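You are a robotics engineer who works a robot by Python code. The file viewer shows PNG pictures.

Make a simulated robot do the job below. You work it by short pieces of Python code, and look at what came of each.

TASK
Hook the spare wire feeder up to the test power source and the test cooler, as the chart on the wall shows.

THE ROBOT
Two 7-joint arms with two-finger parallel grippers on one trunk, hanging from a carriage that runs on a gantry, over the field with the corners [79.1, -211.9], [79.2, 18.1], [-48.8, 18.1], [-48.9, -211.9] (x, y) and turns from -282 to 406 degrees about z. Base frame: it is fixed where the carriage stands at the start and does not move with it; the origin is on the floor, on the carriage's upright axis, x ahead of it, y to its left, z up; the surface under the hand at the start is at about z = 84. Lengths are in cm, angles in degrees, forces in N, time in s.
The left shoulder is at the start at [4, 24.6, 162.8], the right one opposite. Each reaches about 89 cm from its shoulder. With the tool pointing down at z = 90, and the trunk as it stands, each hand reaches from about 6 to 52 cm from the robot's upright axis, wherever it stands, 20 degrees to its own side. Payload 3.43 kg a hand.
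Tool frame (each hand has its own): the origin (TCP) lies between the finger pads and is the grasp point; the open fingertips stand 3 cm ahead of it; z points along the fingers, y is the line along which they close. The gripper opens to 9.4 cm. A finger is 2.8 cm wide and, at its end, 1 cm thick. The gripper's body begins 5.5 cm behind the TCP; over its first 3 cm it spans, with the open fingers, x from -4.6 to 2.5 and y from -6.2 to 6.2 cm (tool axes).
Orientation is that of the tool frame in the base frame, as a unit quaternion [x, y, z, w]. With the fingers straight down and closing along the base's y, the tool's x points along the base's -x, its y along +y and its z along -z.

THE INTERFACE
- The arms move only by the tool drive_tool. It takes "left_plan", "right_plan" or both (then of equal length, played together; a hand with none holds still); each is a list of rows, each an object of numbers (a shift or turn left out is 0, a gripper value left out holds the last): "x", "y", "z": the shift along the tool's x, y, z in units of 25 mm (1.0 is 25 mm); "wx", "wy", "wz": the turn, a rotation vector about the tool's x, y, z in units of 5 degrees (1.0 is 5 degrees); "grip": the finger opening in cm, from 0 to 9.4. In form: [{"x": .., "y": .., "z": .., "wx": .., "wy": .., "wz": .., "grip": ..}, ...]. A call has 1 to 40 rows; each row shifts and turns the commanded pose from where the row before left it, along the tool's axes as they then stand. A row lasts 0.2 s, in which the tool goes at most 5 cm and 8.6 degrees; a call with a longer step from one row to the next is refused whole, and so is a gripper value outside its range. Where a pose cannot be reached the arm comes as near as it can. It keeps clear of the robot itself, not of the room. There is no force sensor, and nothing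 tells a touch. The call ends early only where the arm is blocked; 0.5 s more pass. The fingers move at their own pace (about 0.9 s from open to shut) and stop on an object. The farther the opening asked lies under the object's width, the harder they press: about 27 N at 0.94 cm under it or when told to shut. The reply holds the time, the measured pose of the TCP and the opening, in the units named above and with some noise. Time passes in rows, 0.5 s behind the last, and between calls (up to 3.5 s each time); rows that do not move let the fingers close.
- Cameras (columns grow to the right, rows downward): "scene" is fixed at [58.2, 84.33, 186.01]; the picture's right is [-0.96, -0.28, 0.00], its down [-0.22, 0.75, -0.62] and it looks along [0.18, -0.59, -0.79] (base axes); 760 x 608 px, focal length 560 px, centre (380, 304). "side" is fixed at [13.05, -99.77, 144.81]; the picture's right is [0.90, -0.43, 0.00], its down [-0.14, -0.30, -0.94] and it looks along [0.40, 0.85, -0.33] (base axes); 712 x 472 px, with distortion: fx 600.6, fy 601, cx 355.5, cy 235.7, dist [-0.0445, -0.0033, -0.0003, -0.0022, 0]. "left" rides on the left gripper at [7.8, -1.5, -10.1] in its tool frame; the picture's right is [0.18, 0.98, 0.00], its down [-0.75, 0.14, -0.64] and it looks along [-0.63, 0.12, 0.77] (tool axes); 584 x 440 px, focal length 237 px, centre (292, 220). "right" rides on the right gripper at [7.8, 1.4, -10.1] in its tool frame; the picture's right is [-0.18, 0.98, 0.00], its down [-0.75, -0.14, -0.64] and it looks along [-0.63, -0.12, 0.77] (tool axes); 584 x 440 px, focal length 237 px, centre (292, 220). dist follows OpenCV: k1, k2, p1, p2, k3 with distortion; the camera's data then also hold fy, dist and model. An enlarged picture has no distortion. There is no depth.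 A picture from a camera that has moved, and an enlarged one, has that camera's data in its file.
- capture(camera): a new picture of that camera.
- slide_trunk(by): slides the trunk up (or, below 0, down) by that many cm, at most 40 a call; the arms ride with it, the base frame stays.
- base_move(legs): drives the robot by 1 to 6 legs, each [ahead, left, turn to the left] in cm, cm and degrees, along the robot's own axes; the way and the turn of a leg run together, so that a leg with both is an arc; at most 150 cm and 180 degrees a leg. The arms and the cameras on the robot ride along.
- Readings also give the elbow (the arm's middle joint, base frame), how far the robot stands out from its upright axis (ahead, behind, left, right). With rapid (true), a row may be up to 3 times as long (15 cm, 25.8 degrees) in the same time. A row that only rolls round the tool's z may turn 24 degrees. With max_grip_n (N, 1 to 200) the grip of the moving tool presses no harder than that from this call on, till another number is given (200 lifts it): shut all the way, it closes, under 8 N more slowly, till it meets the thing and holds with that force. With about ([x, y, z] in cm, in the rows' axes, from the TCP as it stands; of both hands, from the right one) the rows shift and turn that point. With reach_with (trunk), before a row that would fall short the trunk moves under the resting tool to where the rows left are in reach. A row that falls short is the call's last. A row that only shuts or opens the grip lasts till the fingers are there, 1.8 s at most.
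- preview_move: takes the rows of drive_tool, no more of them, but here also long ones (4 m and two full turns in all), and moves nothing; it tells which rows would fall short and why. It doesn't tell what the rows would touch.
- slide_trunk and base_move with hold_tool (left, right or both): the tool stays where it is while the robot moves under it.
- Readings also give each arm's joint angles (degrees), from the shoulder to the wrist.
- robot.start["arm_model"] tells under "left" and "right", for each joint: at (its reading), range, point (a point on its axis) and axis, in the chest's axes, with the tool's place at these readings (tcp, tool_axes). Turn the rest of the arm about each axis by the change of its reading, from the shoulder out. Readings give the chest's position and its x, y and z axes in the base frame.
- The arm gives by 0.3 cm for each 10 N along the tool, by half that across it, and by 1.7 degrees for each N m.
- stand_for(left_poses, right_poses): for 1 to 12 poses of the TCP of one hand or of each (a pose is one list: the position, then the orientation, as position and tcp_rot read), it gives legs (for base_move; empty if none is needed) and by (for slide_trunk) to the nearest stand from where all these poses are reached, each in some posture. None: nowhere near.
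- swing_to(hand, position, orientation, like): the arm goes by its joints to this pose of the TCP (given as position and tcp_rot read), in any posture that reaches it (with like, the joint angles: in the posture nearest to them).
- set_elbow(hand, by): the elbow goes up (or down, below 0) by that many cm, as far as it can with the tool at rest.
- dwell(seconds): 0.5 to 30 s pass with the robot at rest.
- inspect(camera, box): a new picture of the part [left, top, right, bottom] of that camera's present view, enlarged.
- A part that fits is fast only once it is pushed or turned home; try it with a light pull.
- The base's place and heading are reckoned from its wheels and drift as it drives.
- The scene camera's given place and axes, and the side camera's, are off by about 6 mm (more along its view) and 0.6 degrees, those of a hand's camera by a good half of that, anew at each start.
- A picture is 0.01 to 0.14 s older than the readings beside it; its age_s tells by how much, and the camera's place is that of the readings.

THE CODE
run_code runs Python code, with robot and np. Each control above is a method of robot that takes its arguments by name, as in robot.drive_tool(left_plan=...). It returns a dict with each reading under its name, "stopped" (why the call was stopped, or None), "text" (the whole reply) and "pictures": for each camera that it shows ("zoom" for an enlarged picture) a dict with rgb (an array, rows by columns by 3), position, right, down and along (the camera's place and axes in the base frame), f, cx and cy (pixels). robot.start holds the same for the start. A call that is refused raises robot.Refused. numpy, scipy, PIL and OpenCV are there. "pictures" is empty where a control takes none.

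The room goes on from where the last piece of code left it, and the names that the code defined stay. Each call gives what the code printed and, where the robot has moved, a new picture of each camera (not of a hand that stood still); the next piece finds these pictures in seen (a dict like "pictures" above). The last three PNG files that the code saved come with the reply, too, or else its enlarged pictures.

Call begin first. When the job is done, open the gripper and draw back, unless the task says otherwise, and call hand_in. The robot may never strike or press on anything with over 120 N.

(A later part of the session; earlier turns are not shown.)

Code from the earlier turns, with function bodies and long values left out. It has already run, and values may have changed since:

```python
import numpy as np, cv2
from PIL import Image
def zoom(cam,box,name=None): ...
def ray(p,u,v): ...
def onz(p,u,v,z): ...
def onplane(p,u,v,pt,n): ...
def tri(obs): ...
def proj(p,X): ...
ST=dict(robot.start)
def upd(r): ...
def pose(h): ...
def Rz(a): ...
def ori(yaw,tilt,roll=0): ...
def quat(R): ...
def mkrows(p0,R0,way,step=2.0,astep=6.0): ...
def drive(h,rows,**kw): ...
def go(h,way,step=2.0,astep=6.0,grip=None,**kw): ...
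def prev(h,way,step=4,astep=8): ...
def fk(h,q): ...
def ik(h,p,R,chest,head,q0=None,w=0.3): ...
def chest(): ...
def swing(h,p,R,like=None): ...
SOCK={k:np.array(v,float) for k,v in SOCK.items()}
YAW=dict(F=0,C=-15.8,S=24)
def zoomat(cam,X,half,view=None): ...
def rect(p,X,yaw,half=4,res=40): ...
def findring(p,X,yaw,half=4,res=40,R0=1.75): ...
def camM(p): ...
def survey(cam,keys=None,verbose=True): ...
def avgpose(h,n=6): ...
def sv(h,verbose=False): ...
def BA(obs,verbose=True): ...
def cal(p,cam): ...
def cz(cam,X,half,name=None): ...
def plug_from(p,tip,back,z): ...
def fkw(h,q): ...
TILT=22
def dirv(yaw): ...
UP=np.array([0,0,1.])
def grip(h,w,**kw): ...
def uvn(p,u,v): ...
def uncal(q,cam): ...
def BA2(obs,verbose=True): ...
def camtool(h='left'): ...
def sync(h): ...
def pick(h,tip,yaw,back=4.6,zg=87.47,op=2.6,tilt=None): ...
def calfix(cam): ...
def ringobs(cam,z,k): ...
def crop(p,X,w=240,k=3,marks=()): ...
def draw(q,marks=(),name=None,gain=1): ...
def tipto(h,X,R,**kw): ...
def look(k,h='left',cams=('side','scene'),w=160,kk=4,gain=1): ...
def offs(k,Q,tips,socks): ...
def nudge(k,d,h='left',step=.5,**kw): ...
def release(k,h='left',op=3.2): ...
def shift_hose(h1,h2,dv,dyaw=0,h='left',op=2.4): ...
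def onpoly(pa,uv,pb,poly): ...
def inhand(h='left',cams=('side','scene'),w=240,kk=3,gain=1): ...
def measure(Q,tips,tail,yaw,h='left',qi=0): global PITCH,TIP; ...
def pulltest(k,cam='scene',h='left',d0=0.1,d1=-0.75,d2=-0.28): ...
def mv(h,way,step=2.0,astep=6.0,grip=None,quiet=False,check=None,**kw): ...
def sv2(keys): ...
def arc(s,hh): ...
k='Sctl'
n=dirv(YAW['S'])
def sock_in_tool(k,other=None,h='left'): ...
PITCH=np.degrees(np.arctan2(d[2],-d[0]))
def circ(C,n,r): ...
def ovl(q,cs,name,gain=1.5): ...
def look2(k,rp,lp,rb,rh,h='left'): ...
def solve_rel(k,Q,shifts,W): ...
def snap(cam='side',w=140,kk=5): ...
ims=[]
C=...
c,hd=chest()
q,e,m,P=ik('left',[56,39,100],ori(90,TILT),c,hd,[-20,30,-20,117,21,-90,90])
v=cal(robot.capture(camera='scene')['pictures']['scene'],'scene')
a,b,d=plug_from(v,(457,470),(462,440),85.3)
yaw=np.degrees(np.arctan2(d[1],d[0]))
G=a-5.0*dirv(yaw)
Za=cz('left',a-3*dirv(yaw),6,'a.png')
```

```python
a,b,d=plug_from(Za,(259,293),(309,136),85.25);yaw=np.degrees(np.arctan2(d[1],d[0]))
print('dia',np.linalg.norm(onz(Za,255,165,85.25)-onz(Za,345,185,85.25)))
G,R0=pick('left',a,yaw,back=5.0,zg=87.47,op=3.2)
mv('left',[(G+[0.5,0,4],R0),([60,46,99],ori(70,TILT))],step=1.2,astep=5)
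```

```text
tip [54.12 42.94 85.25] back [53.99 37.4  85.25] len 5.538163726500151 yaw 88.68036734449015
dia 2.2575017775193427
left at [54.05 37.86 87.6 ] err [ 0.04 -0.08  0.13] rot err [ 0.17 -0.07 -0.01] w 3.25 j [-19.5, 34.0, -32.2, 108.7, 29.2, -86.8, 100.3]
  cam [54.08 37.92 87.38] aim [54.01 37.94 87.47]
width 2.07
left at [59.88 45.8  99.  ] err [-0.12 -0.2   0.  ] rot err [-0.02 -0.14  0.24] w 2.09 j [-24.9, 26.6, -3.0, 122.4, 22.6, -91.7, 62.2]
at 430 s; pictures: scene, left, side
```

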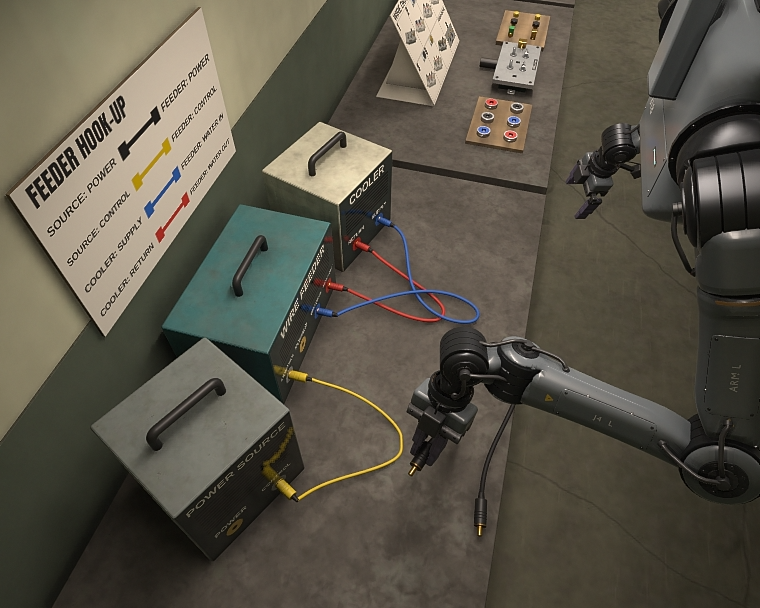

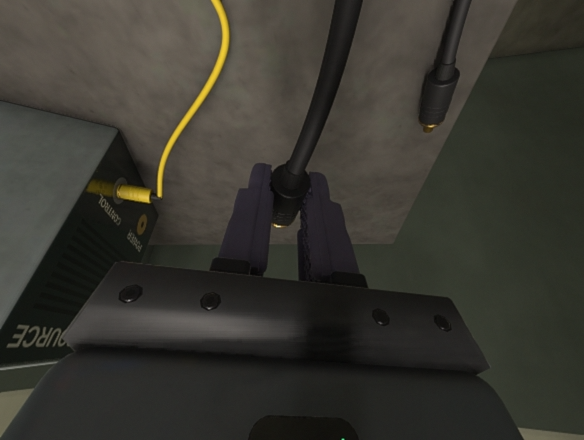

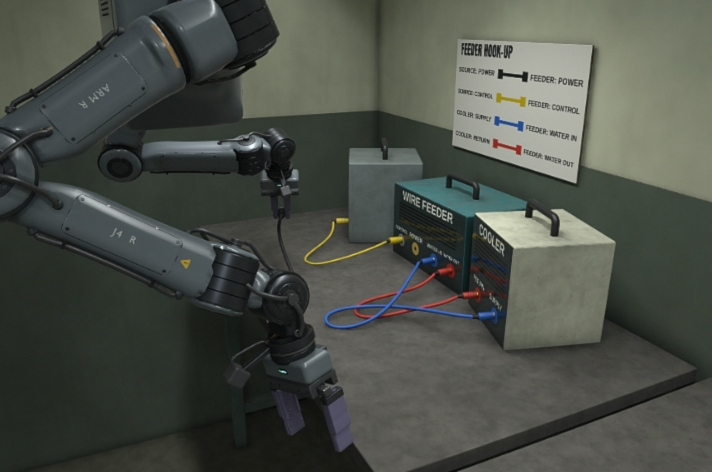

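```python
mv('left',[([68,43,98],ori(50,TILT)),([76,37,97],ori(30,TILT))],step=1.0,astep=4)
Zc=cz('side',[76,37,94],8,'c.png')
```

```text
left at [75.97 36.68 97.17] err [-0.03 -0.32  0.17] rot err [0.15 0.07 0.14] w 2.09 j [-2.5, 13.8, -6.8, 103.4, 3.0, -81.8, 36.0]
at 435 s; pictures: scene, left, side, c.png
```

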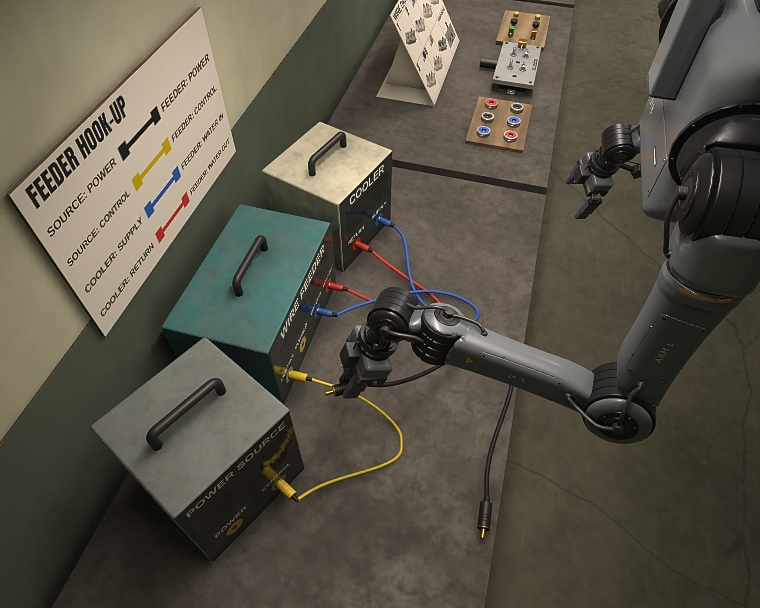

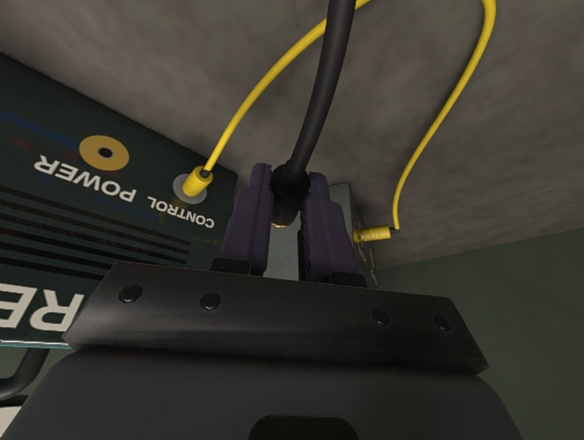

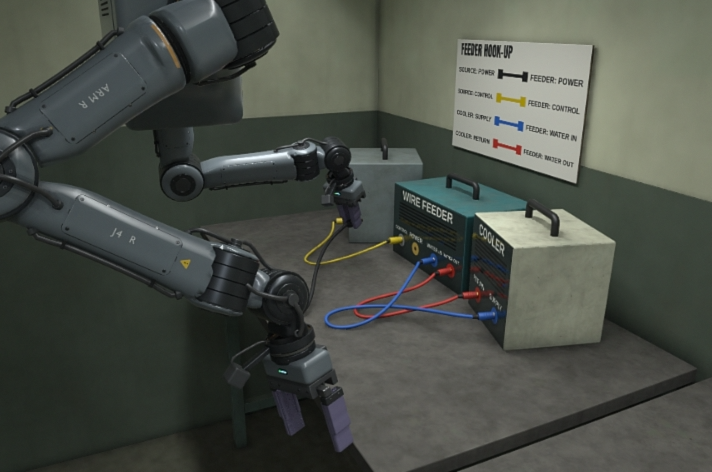

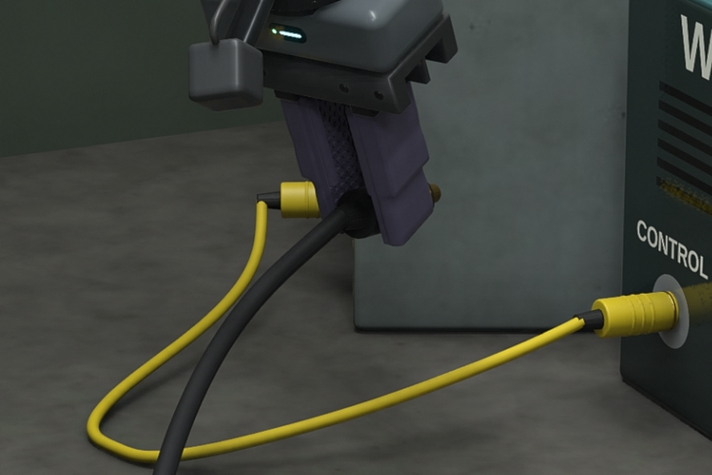

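```python
k='Fpow'
mv('left',[([81,31,97],ori(12,TILT)),([81.5,27.1,95.5],ori(0,TILT)),([81.5,27.1,91.6],ori(0,TILT))],step=1.0,astep=4)
TIP=ori(0,TILT).T@np.array([5.0,0,-2.2])
Q=inhand(w=240,kk=3,gain=1.6)
```

```text
left at [81.38 26.97 91.48] err [-0.12 -0.13 -0.12] rot err [ 0.38 -0.26 -0.16] w 2.11 j [6.0, 7.1, -10.6, 86.2, -10.3, -68.6, 20.8]
side pred tip [439.4 254.5]
scene pred tip [251.95 241.73]
at 439 s; pictures: scene, left, side, a.png, b.png
```

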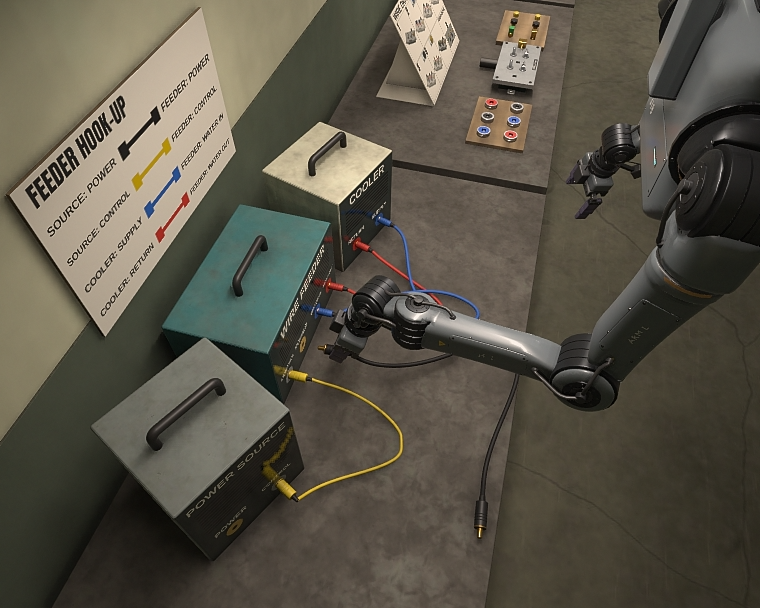

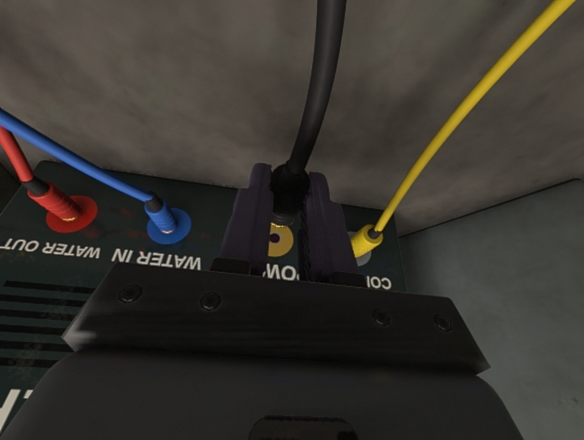

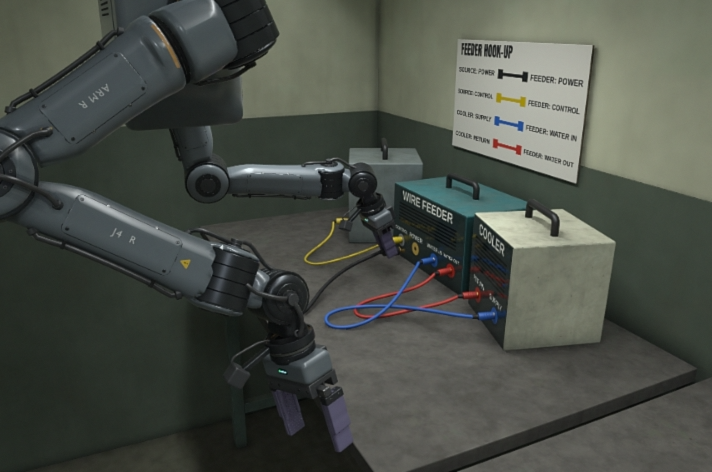

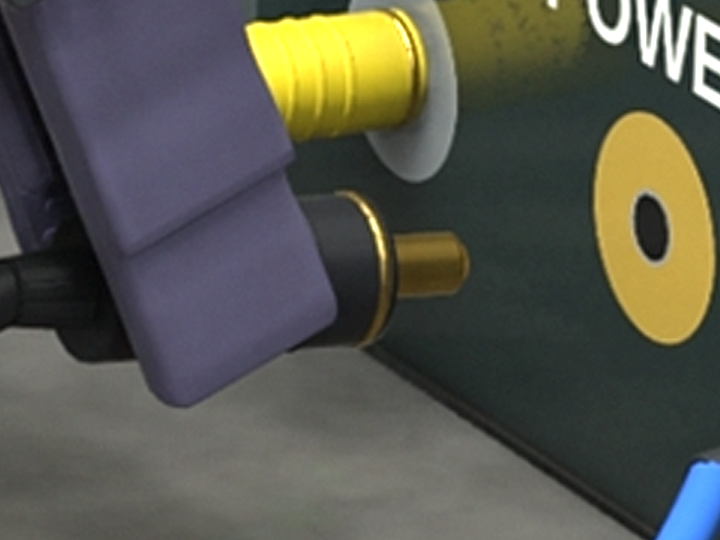

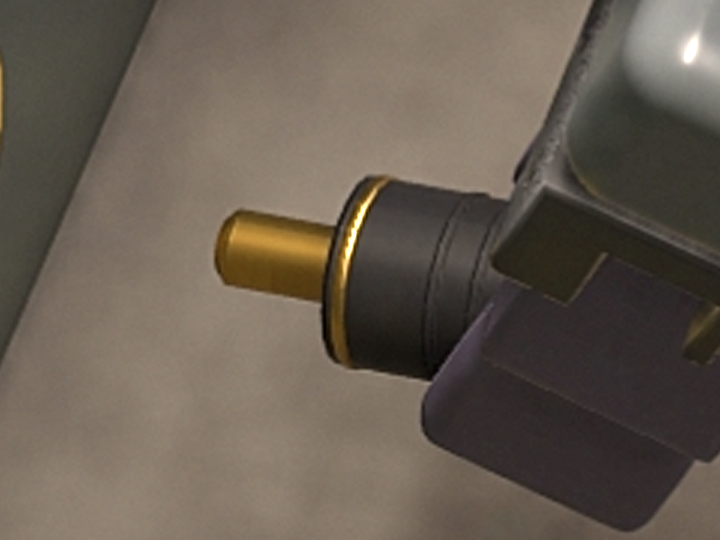

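```python
measure(Q,[(461,262),(224,246)],(14,291),0)
sync('left');Rk=ori(YAW[k[0]],PITCH)
tipto('left',SOCK[k]-0.55*dirv(YAW[k[0]]),Rk,step=1)
Q=look(k,cams=('side','scene'),gain=1.4)
C=SOCK[k]-4*dirv(0);Qs=crop(cz('side',C,3),C,240,3);draw(Qs,[SOCK[k]-t*dirv(0) for t in (0,0.5,2,4,6,7,8)],'c.png',1.8)
```

```text
TIP [-4.08  0.01  4.22] [0.02 0.02] rel [ 5.37  0.02 -2.37] len 7.335566926023481 level at tilt 27.818114621627124
left at [84.02 27.25 91.04] err [0.   0.16 0.18] rot err [-0.19 -0.06  0.31] w 2.11 j [7.8, 8.1, -12.5, 82.2, -7.4, -60.5, 20.6]
tip rel socket [-0.58  0.16  0.12]
side pred tip [346.11 219.63] pred sock [399.05 226.48]
scene pred tip [266.29 236.65] pred sock [211.39 213.21]
at 440 s; pictures: scene, left, side, a.png, b.png, c.png
```

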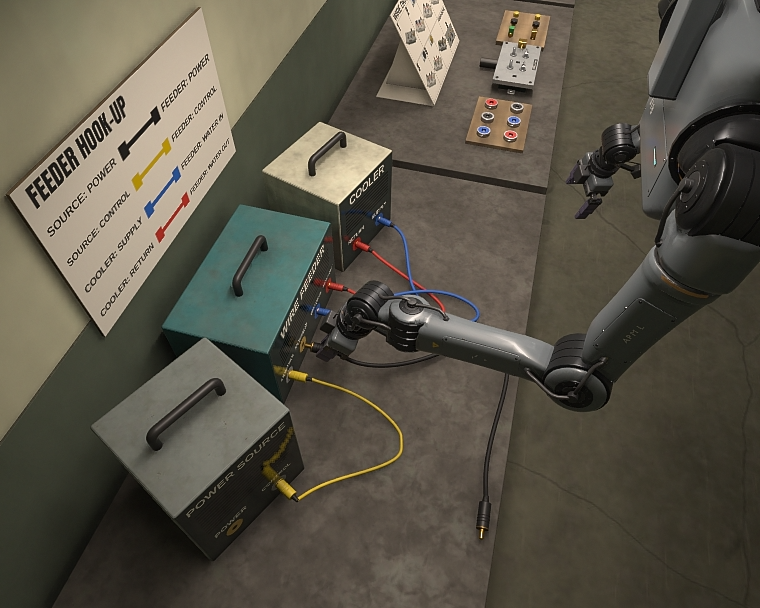

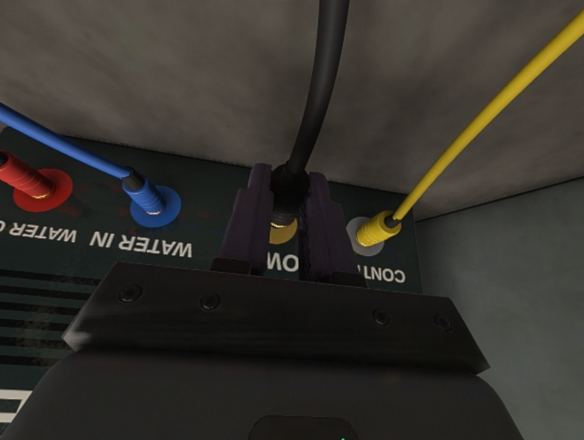

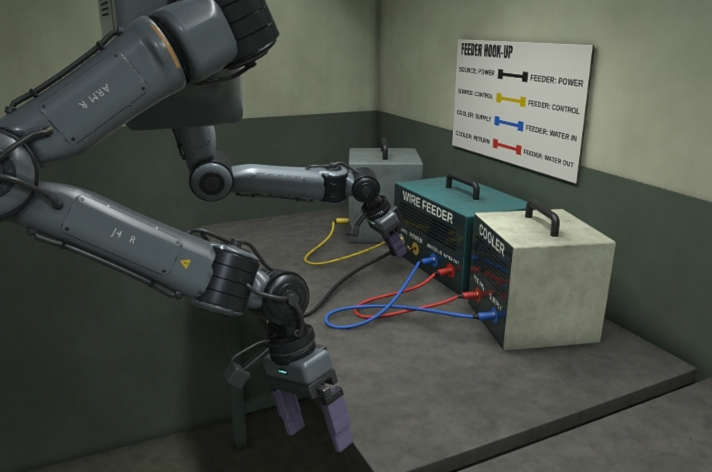

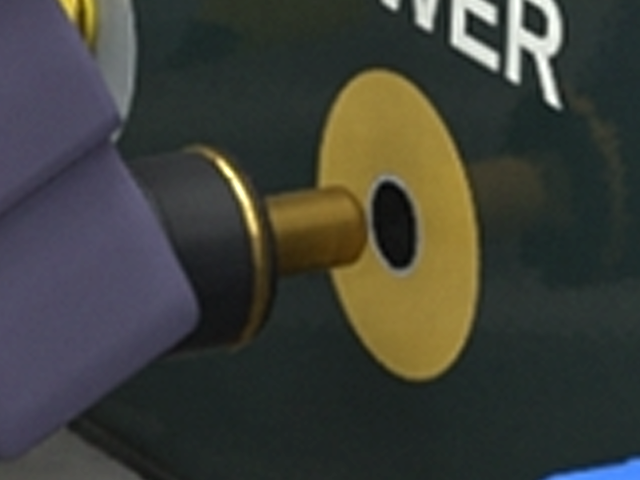

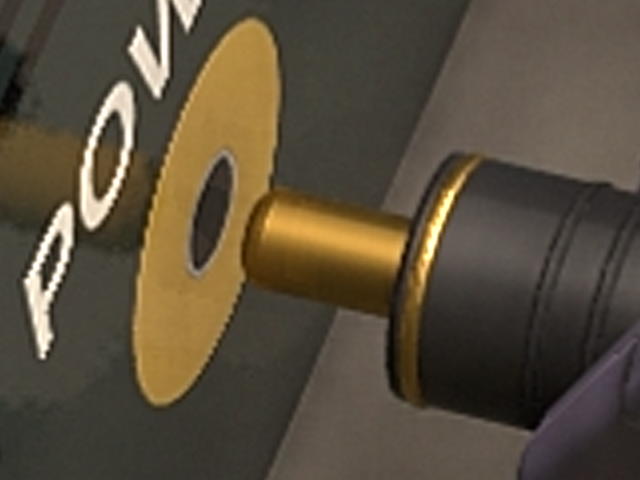

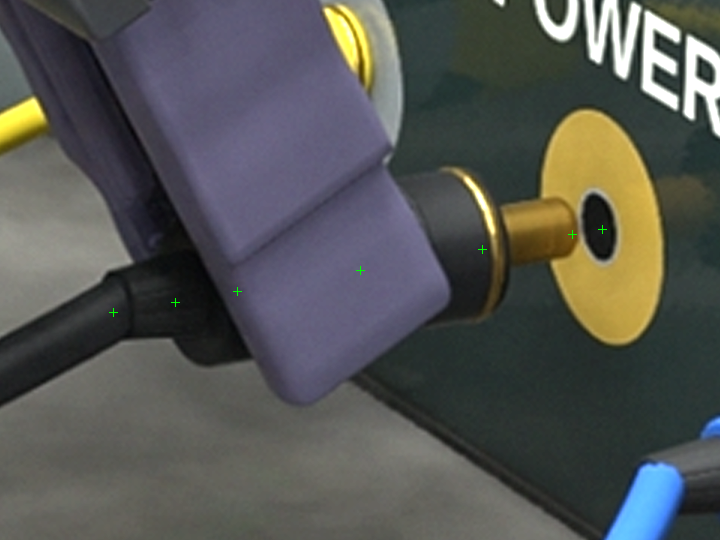

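```python
o=offs(k,Q,[(353,224),(257,234)],[(394,225),(212,213)])
nudge(k,[0.15,-o[1],-o[2]+0.02])
nudge(k,[-o[0]-0.15+0.55,0,0],step=.25)
Q=look(k,cams=('side','scene'),gain=1.4)
```

```text
tip-socket (along,left,up) [-0.46  0.12  0.04] [0.01 0.01] [0.02 0.02] sock vs model [-0.03  0.01  0.03]
tip rel model [-0.45 -0.15  0.19] cmd [-0.4  -0.12 -0.02] rot [-0.12 -0.11  0.28] w 2.11
tip rel model [ 0.32 -0.06  0.08] cmd [ 0.46 -0.12 -0.02] rot [-0.1   0.08  0.37] w 2.11
tip rel socket [ 0.32 -0.06  0.08]
side pred tip [427.18 217.34] pred sock [399.05 226.48]
scene pred tip [178.06 194.55] pred sock [211.39 213.21]
at 442 s; pictures: scene, left, side, a.png, b.png
```

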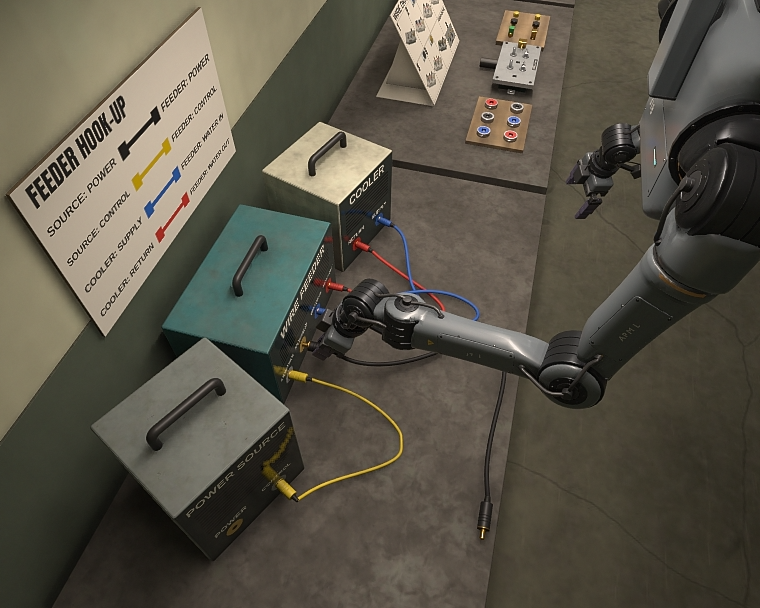

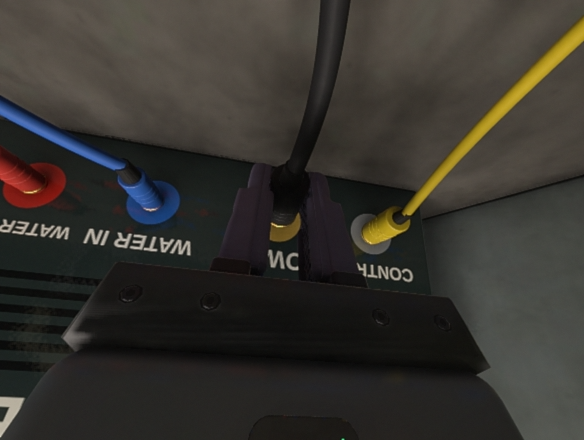

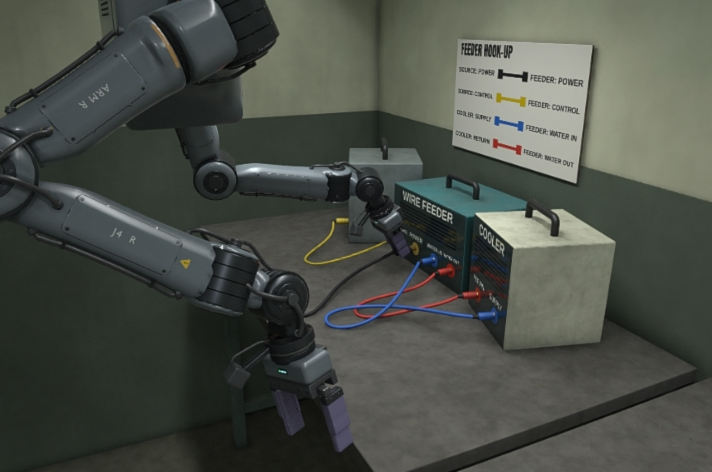

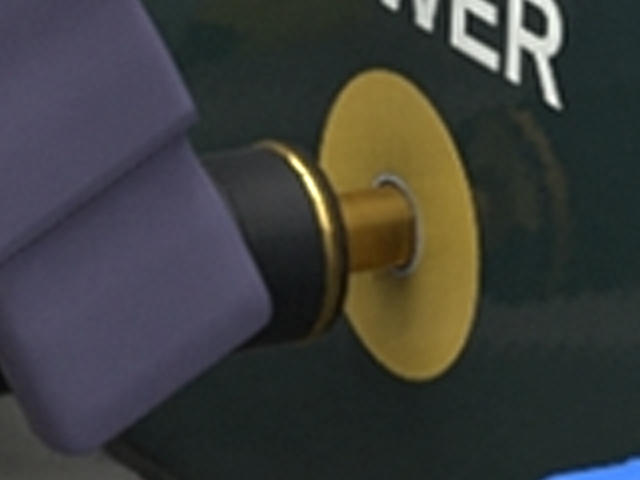

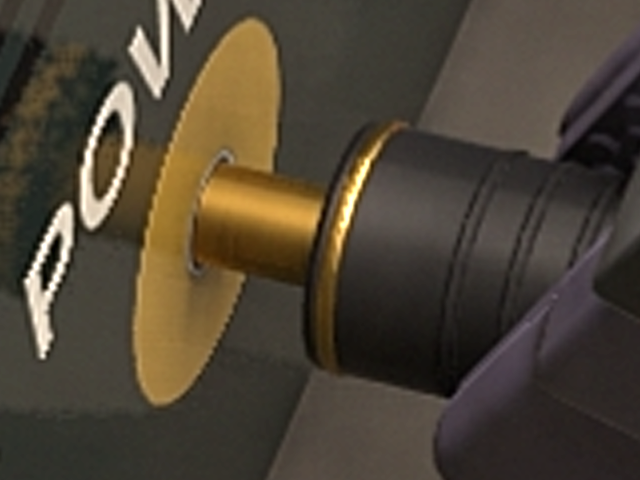

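```python
nudge(k,[0.8,0,0.03],step=.25)
nudge(k,[0.4,0,0.06],step=.15)
nudge(k,[0.3,0,0.06],step=.15)
nudge(k,[0.25,0,0.05],step=.15)
Q=look(k,cams=('side','scene'),gain=1.4)
```

```text
tip rel model [0.84 0.01 0.2 ] cmd [ 1.26 -0.12  0.01] rot [-0.12  0.03  0.42] w 2.11
tip rel model [ 0.96 -0.07  0.18] cmd [ 1.66 -0.12  0.07] rot [-0.11  0.3   0.48] w 2.11
tip rel model [1.15 0.04 0.12] cmd [ 1.96 -0.12  0.13] rot [-0.03  0.62  0.38] w 2.11
tip rel model [ 1.48 -0.1   0.13] cmd [ 2.21 -0.12  0.18] rot [-0.04  0.6   0.4 ] w 2.11
tip rel socket [ 1.48 -0.1   0.13]
side pred tip [520.65 198.25] pred sock [399.05 226.48]
scene pred tip [ 53.18 156.18] pred sock [211.39 213.21]
at 445 s; pictures: scene, left, side, a.png, b.png
```

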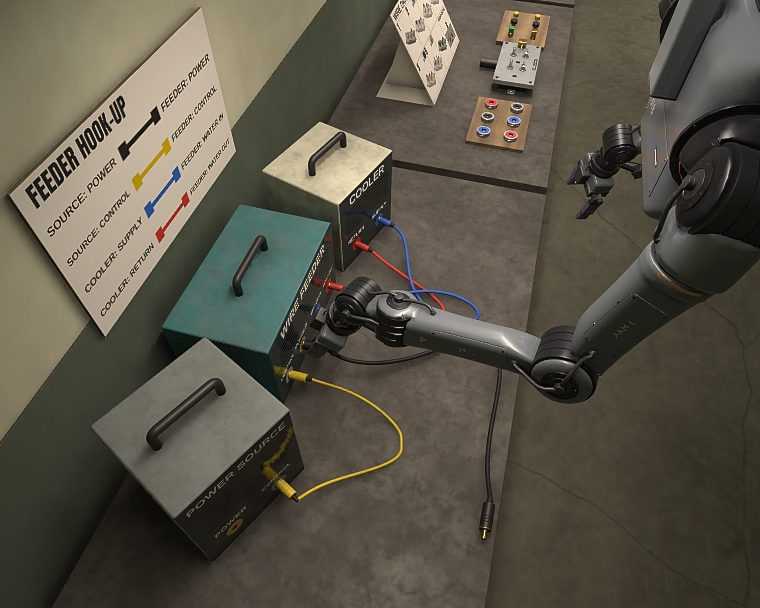

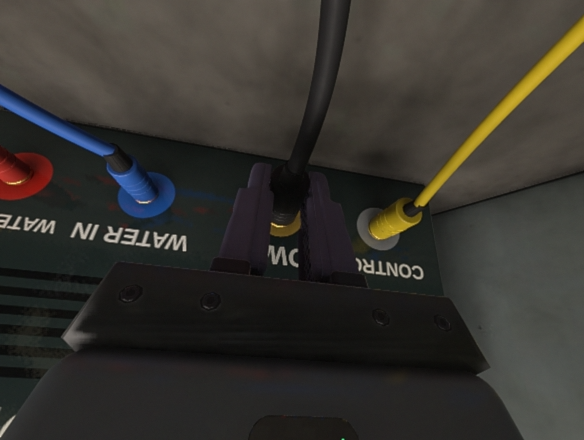

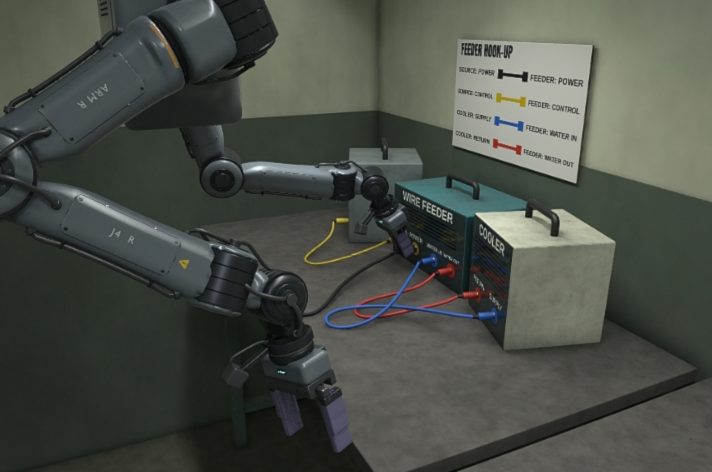

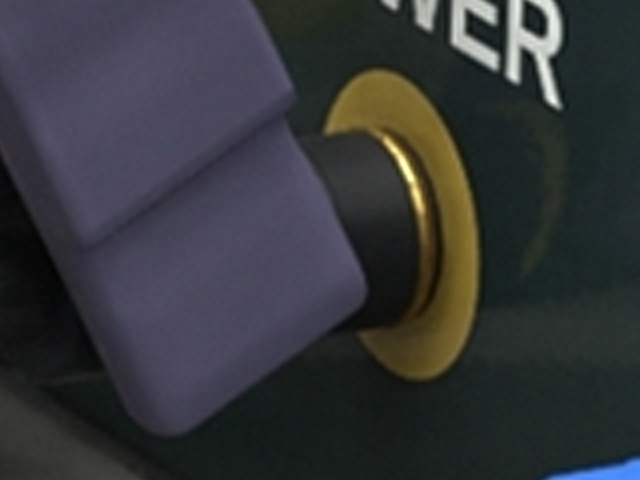

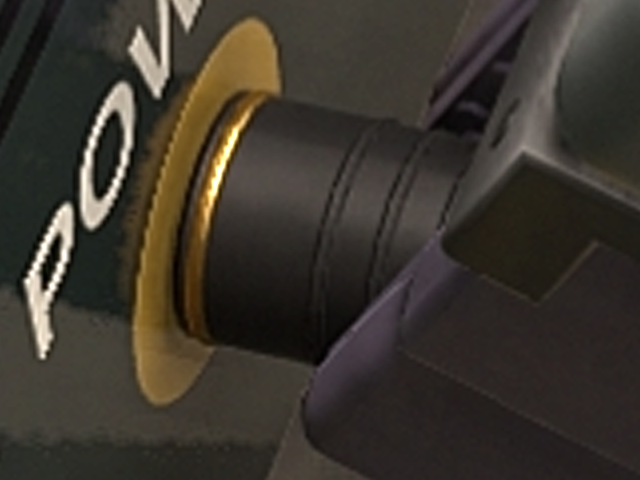

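```python
C=SOCK[k]-dirv(0);ims=[]
snap('scene',160,4);nudge(k,[0.25,0,0.0],step=.15);snap('scene',160,4)
nudge(k,[-0.8,0,-0.15],step=.2);snap('scene',160,4)
nudge(k,[-0.35,0,0],step=.2);snap('scene',160,4)
nudge(k,[0.3,0,0],step=.2)
Image.fromarray(np.vstack(ims)).save('a.png')
release(k,op=3.8)
Zb=cz('scene',[48,50,85],8,'b.png')
```

```text
tip rel model [ 1.54 -0.1   0.12] cmd [ 2.46 -0.12  0.18] rot [-0.04  0.58  0.34] w 2.11
tip rel model [1.56 0.04 0.17] cmd [ 1.66 -0.12  0.03] rot [-0.01  0.22  0.37] w 2.06
tip rel model [1.52 0.06 0.09] cmd [ 1.31 -0.12  0.03] rot [-0.04  0.1   0.52] w 2.06
tip rel model [1.53 0.06 0.09] cmd [ 1.61 -0.12  0.03] rot [-0.05  0.09  0.5 ] w 2.06
width 3.79
left at [81.05 27.09 98.19] err [-0.12  0.11  0.31] rot err [-0.08 -0.06 -0.14] w 3.79 j [2.5, 7.2, -8.7, 99.2, -10.9, -72.7, 20.7]
at 451 s; pictures: scene, left, side, a.png, b.png
```

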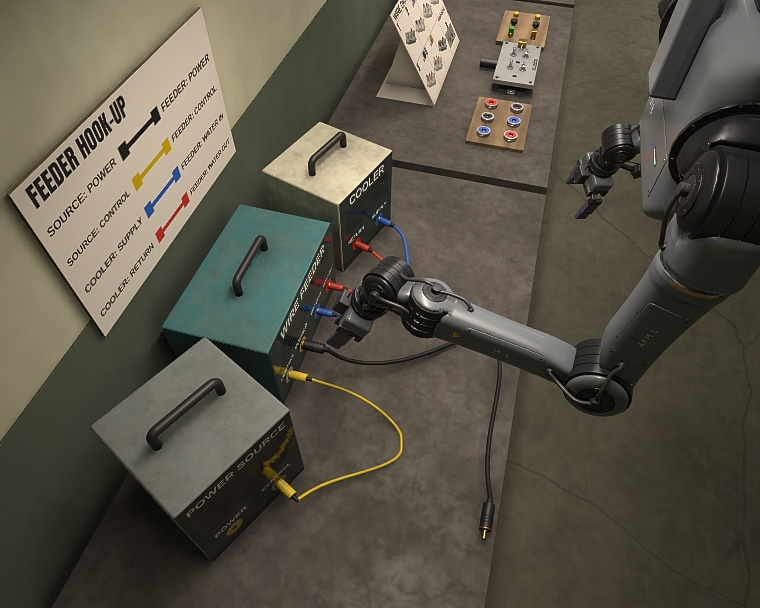

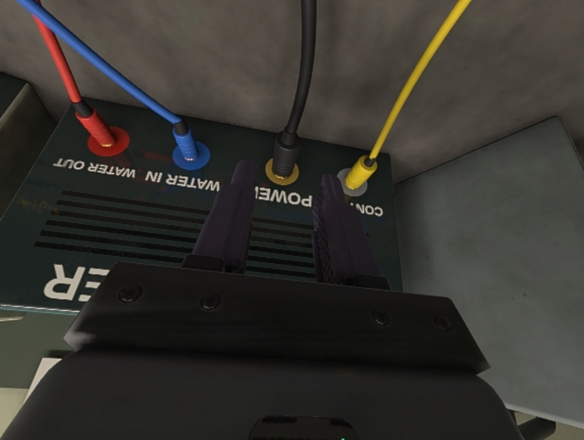

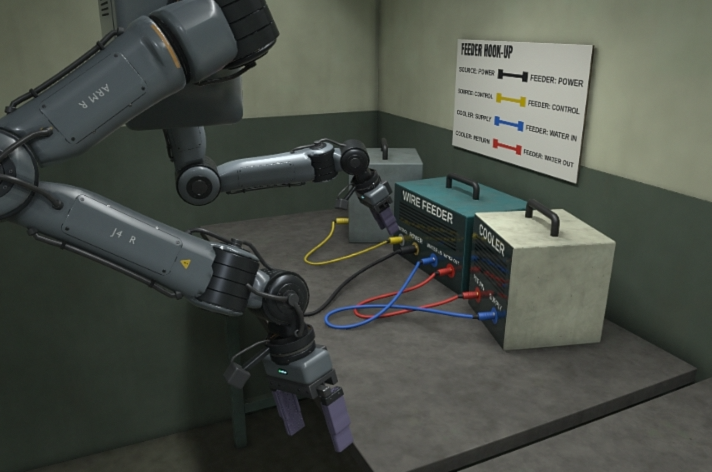

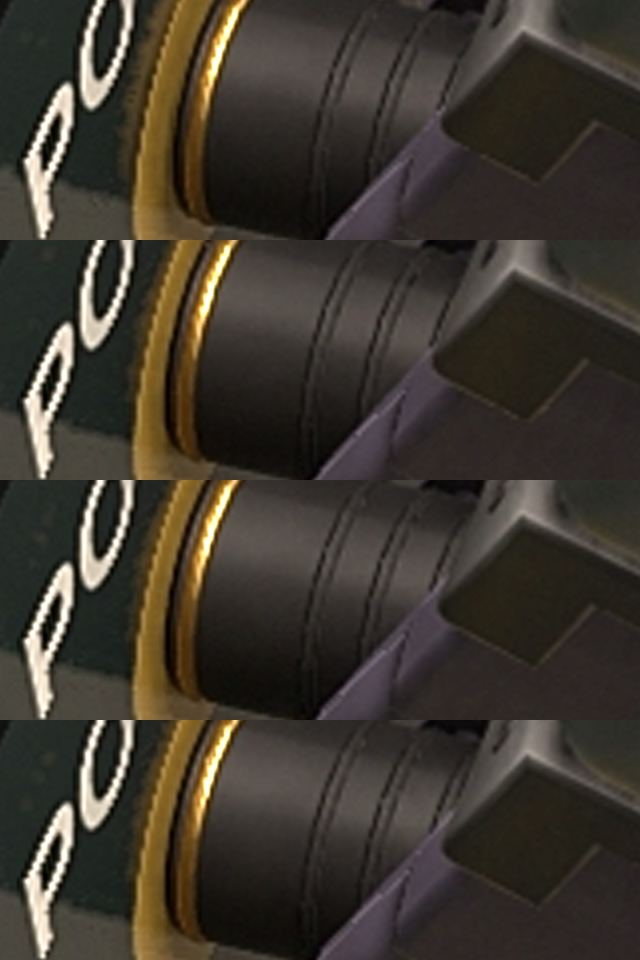

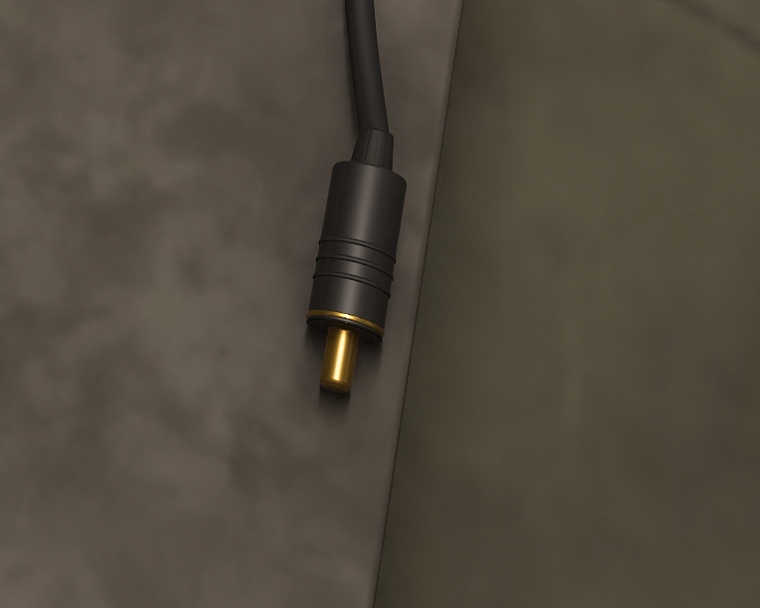

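```python
a,b,d=plug_from(Zb,(335,385),(369,178),85.2);yaw=np.degrees(np.arctan2(d[1],d[0]))
G=a-5.0*dirv(yaw);G[2]=93
mv('left',[([68,40,102],ori(20,TILT))])
c,hd=chest()
for zz in (98,87.5):
    q,e,m,P=ik('left',[G[0],G[1],zz],ori(yaw,TILT),c,hd,[-30,45,-20,120,30,-90,90]);print(q,e,m,P[3])
q,e,m,P=ik('left',G+[3,0,6],ori(yaw,TILT),c,hd,[-30,45,-20,120,30,-90,90])
swing('left',G+[3,0,6],ori(yaw,TILT),q);sync('left')
print(prev('left',[(G,ori(yaw,TILT)),(G-5.5*UP,ori(yaw,TILT))]))
mv('left',[(G,ori(yaw,TILT))],grip=3.8)
Za=cz('left',a-3*dirv(yaw),6,'a.png')
```

```text
tip [47.08 54.06 85.2 ] back [47.08 47.92 85.2 ] len 6.137026688320219 yaw 89.91940087249135
left at [ 68.11  39.94 102.01] err [ 0.11 -0.06  0.01] rot err [-0.42  0.04  0.21] w 3.79 j [-13.7, -1.9, 15.8, 121.7, -12.2, -86.2, 16.5]
[-44.58  27.19   0.35 129.22  45.01 -87.66  62.83] 0.004255200390498178 14.77646606021085 [ 13.31  45.19 121.5 ]
[-37.65  10.38   4.99 110.86  34.63 -70.88  58.57] 0.0016148764697838456 28.349032217183918 [ 14.47  36.08 116.9 ]
left [50.17, 49.16, 98.96] [-39.8, 30.1, -0.1, 128.6, 39.3, -92.7, 68.8] [15.7, 46.62, 120.47]
every row is in reach
left at [47.08 48.85 93.1 ] err [ 0.   -0.21  0.1 ] rot err [ 0.18  0.19 -0.05] w 3.79 j [-41.9, 20.8, 0.6, 121.3, 38.6, -80.7, 64.2]
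at 457 s; pictures: scene, left, side, a.png
```

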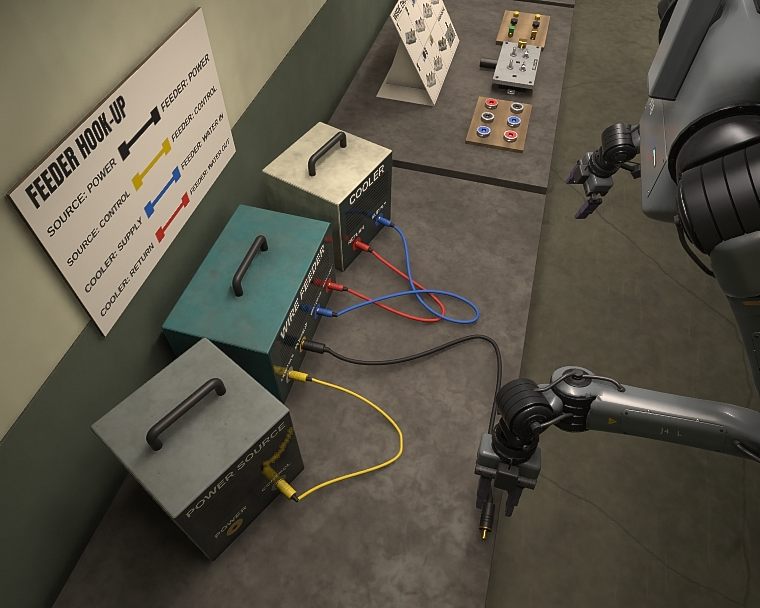

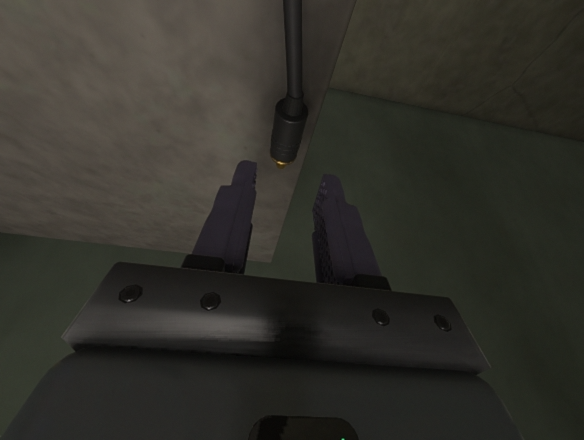

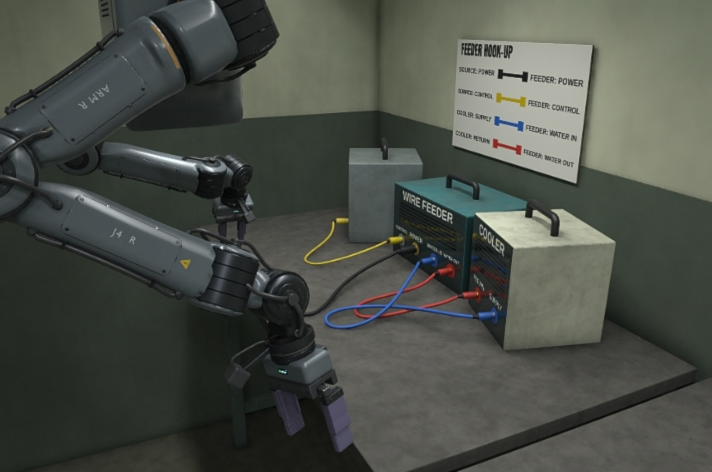

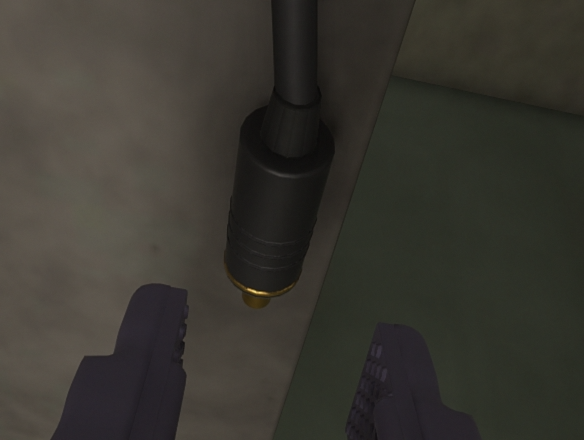

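```python
a,b,d=plug_from(Za,(256,299),(287,140),85.2);yaw=np.degrees(np.arctan2(d[1],d[0]))
G,R0=pick('left',a,yaw,back=4.8,zg=87.47,op=3.8)
k='Spow';n=dirv(YAW['S']);Rk=ori(YAW['S'],TILT+3)
way=[(G+[1,0,4],R0),([56,57,95],ori(60,TILT)),([68,66,94],ori(15,TILT)),(SOCK[k]-4*n-Rk@TIP+0.5*UP,Rk)]
print(prev('left',way+[(SOCK[k]+2.4*n-Rk@TIP,Rk)]))
mv('left',way,step=1.2,astep=5)
Q=inhand(cams=('side','scene','left'),gain=1.8)
```

```text
tip [47.36 53.98 85.2 ] back [47.39 48.37 85.2 ] len 5.612615509802425 yaw 90.28973452341894
left at [47.51 49.14 87.47] err [ 0.13 -0.04  0.  ] rot err [-0.3  -0.41  0.13] w 3.79 j [-37.5, 11.6, 4.8, 111.0, 32.4, -71.8, 62.0]
  cam [47.46 49.3  87.61] aim [47.38 49.18 87.47]
width 2.09
left hand would fall short: row 20 (row 20: the arm is stretched; short by 0.7 cm and 0.0 degrees; the last pose is in reach with the trunk moved by -15.0 cm; with reach_with the robot looks for a place from which the rows are in reach)
left at [79.61 68.61 91.69] err [-0.01  0.02  0.14] rot err [-0.36 -0.23  0.21] w 2.12 j [35.3, 34.1, 44.0, 20.1, -39.5, -56.2, -43.7]
side pred tip [444.48 267.81]
scene pred tip [251.89 159.82]
left pred tip [260.66 281.03]
at 468 s; pictures: scene, left, side, a.png, b.png, c.png
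```

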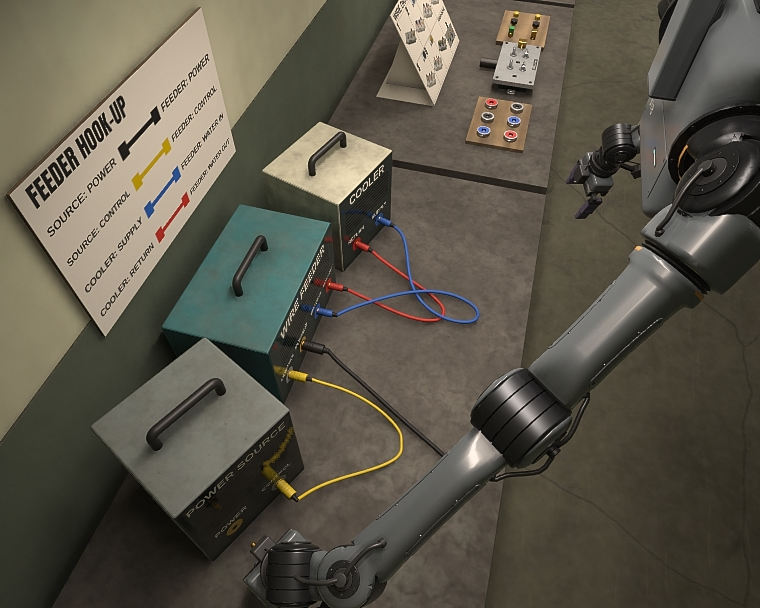

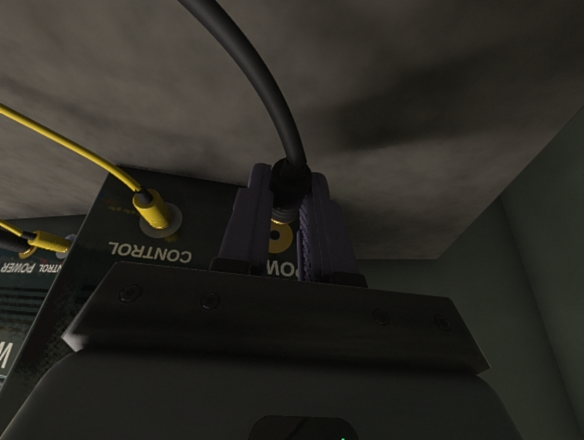

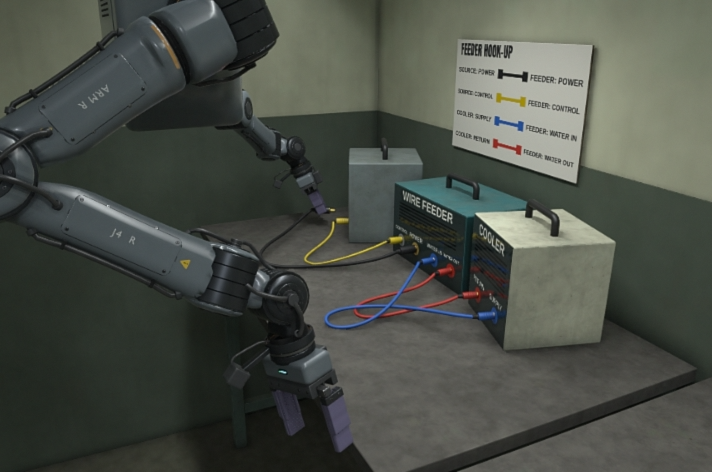

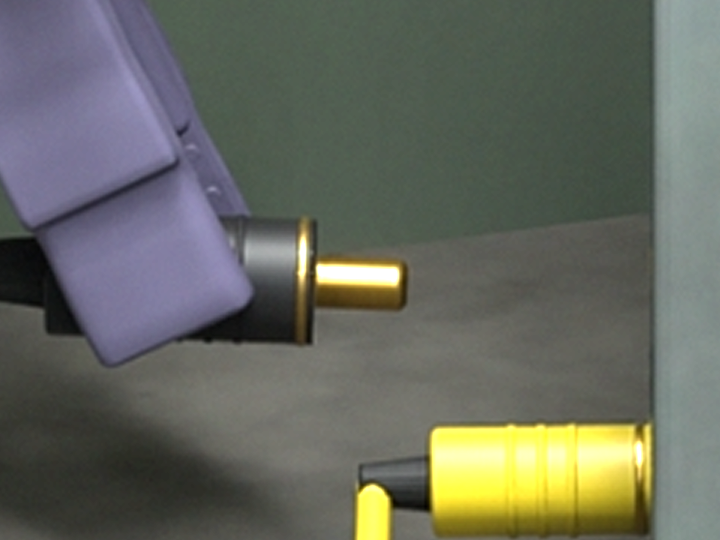

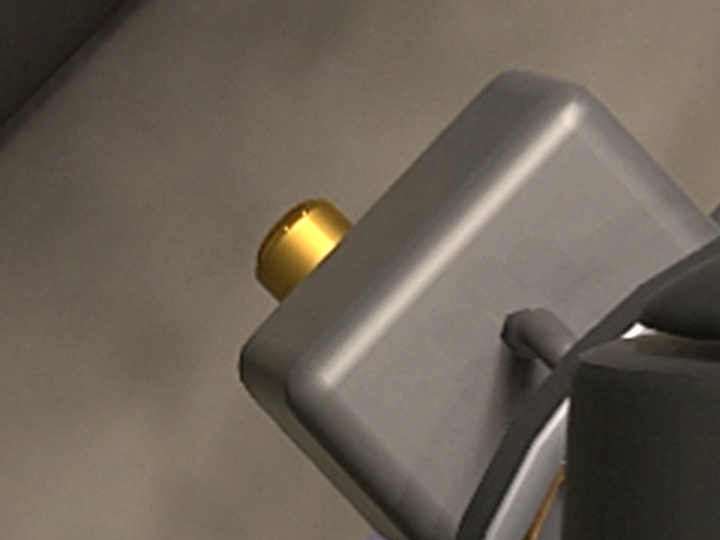

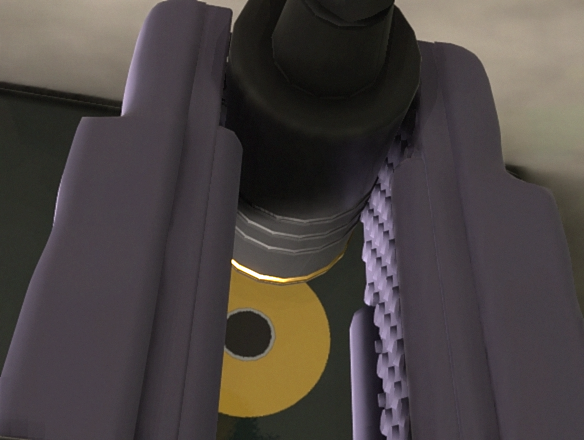

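```python
r=upd(robot.base_move(legs=[[0,11,0]],hold_tool='left'));print(ST['robot x, y, heading'],ST['left_position'],ST['left_joint angles'],ST['right_position'],ST['left_width']);sync('left')
print(prev('left',[(SOCK[k]+2.6*n-Rk@TIP,Rk)]))
Q=inhand(cams=('side','scene','left'),gain=1.8)
```

```text
[28.33, 15.9, 0.4] [79.64, 68.3, 91.67] [21.0, 17.1, 43.9, 55.2, -54.5, -63.6, -19.1] [37.81, -22.34, 92.07] 2.12
every row is in reach
side pred tip [443.45 267.82]
scene pred tip [251.85 159.96]
left pred tip [261.88 281.43]
at 471 s; pictures: scene, right, side, a.png, b.png, c.png
```

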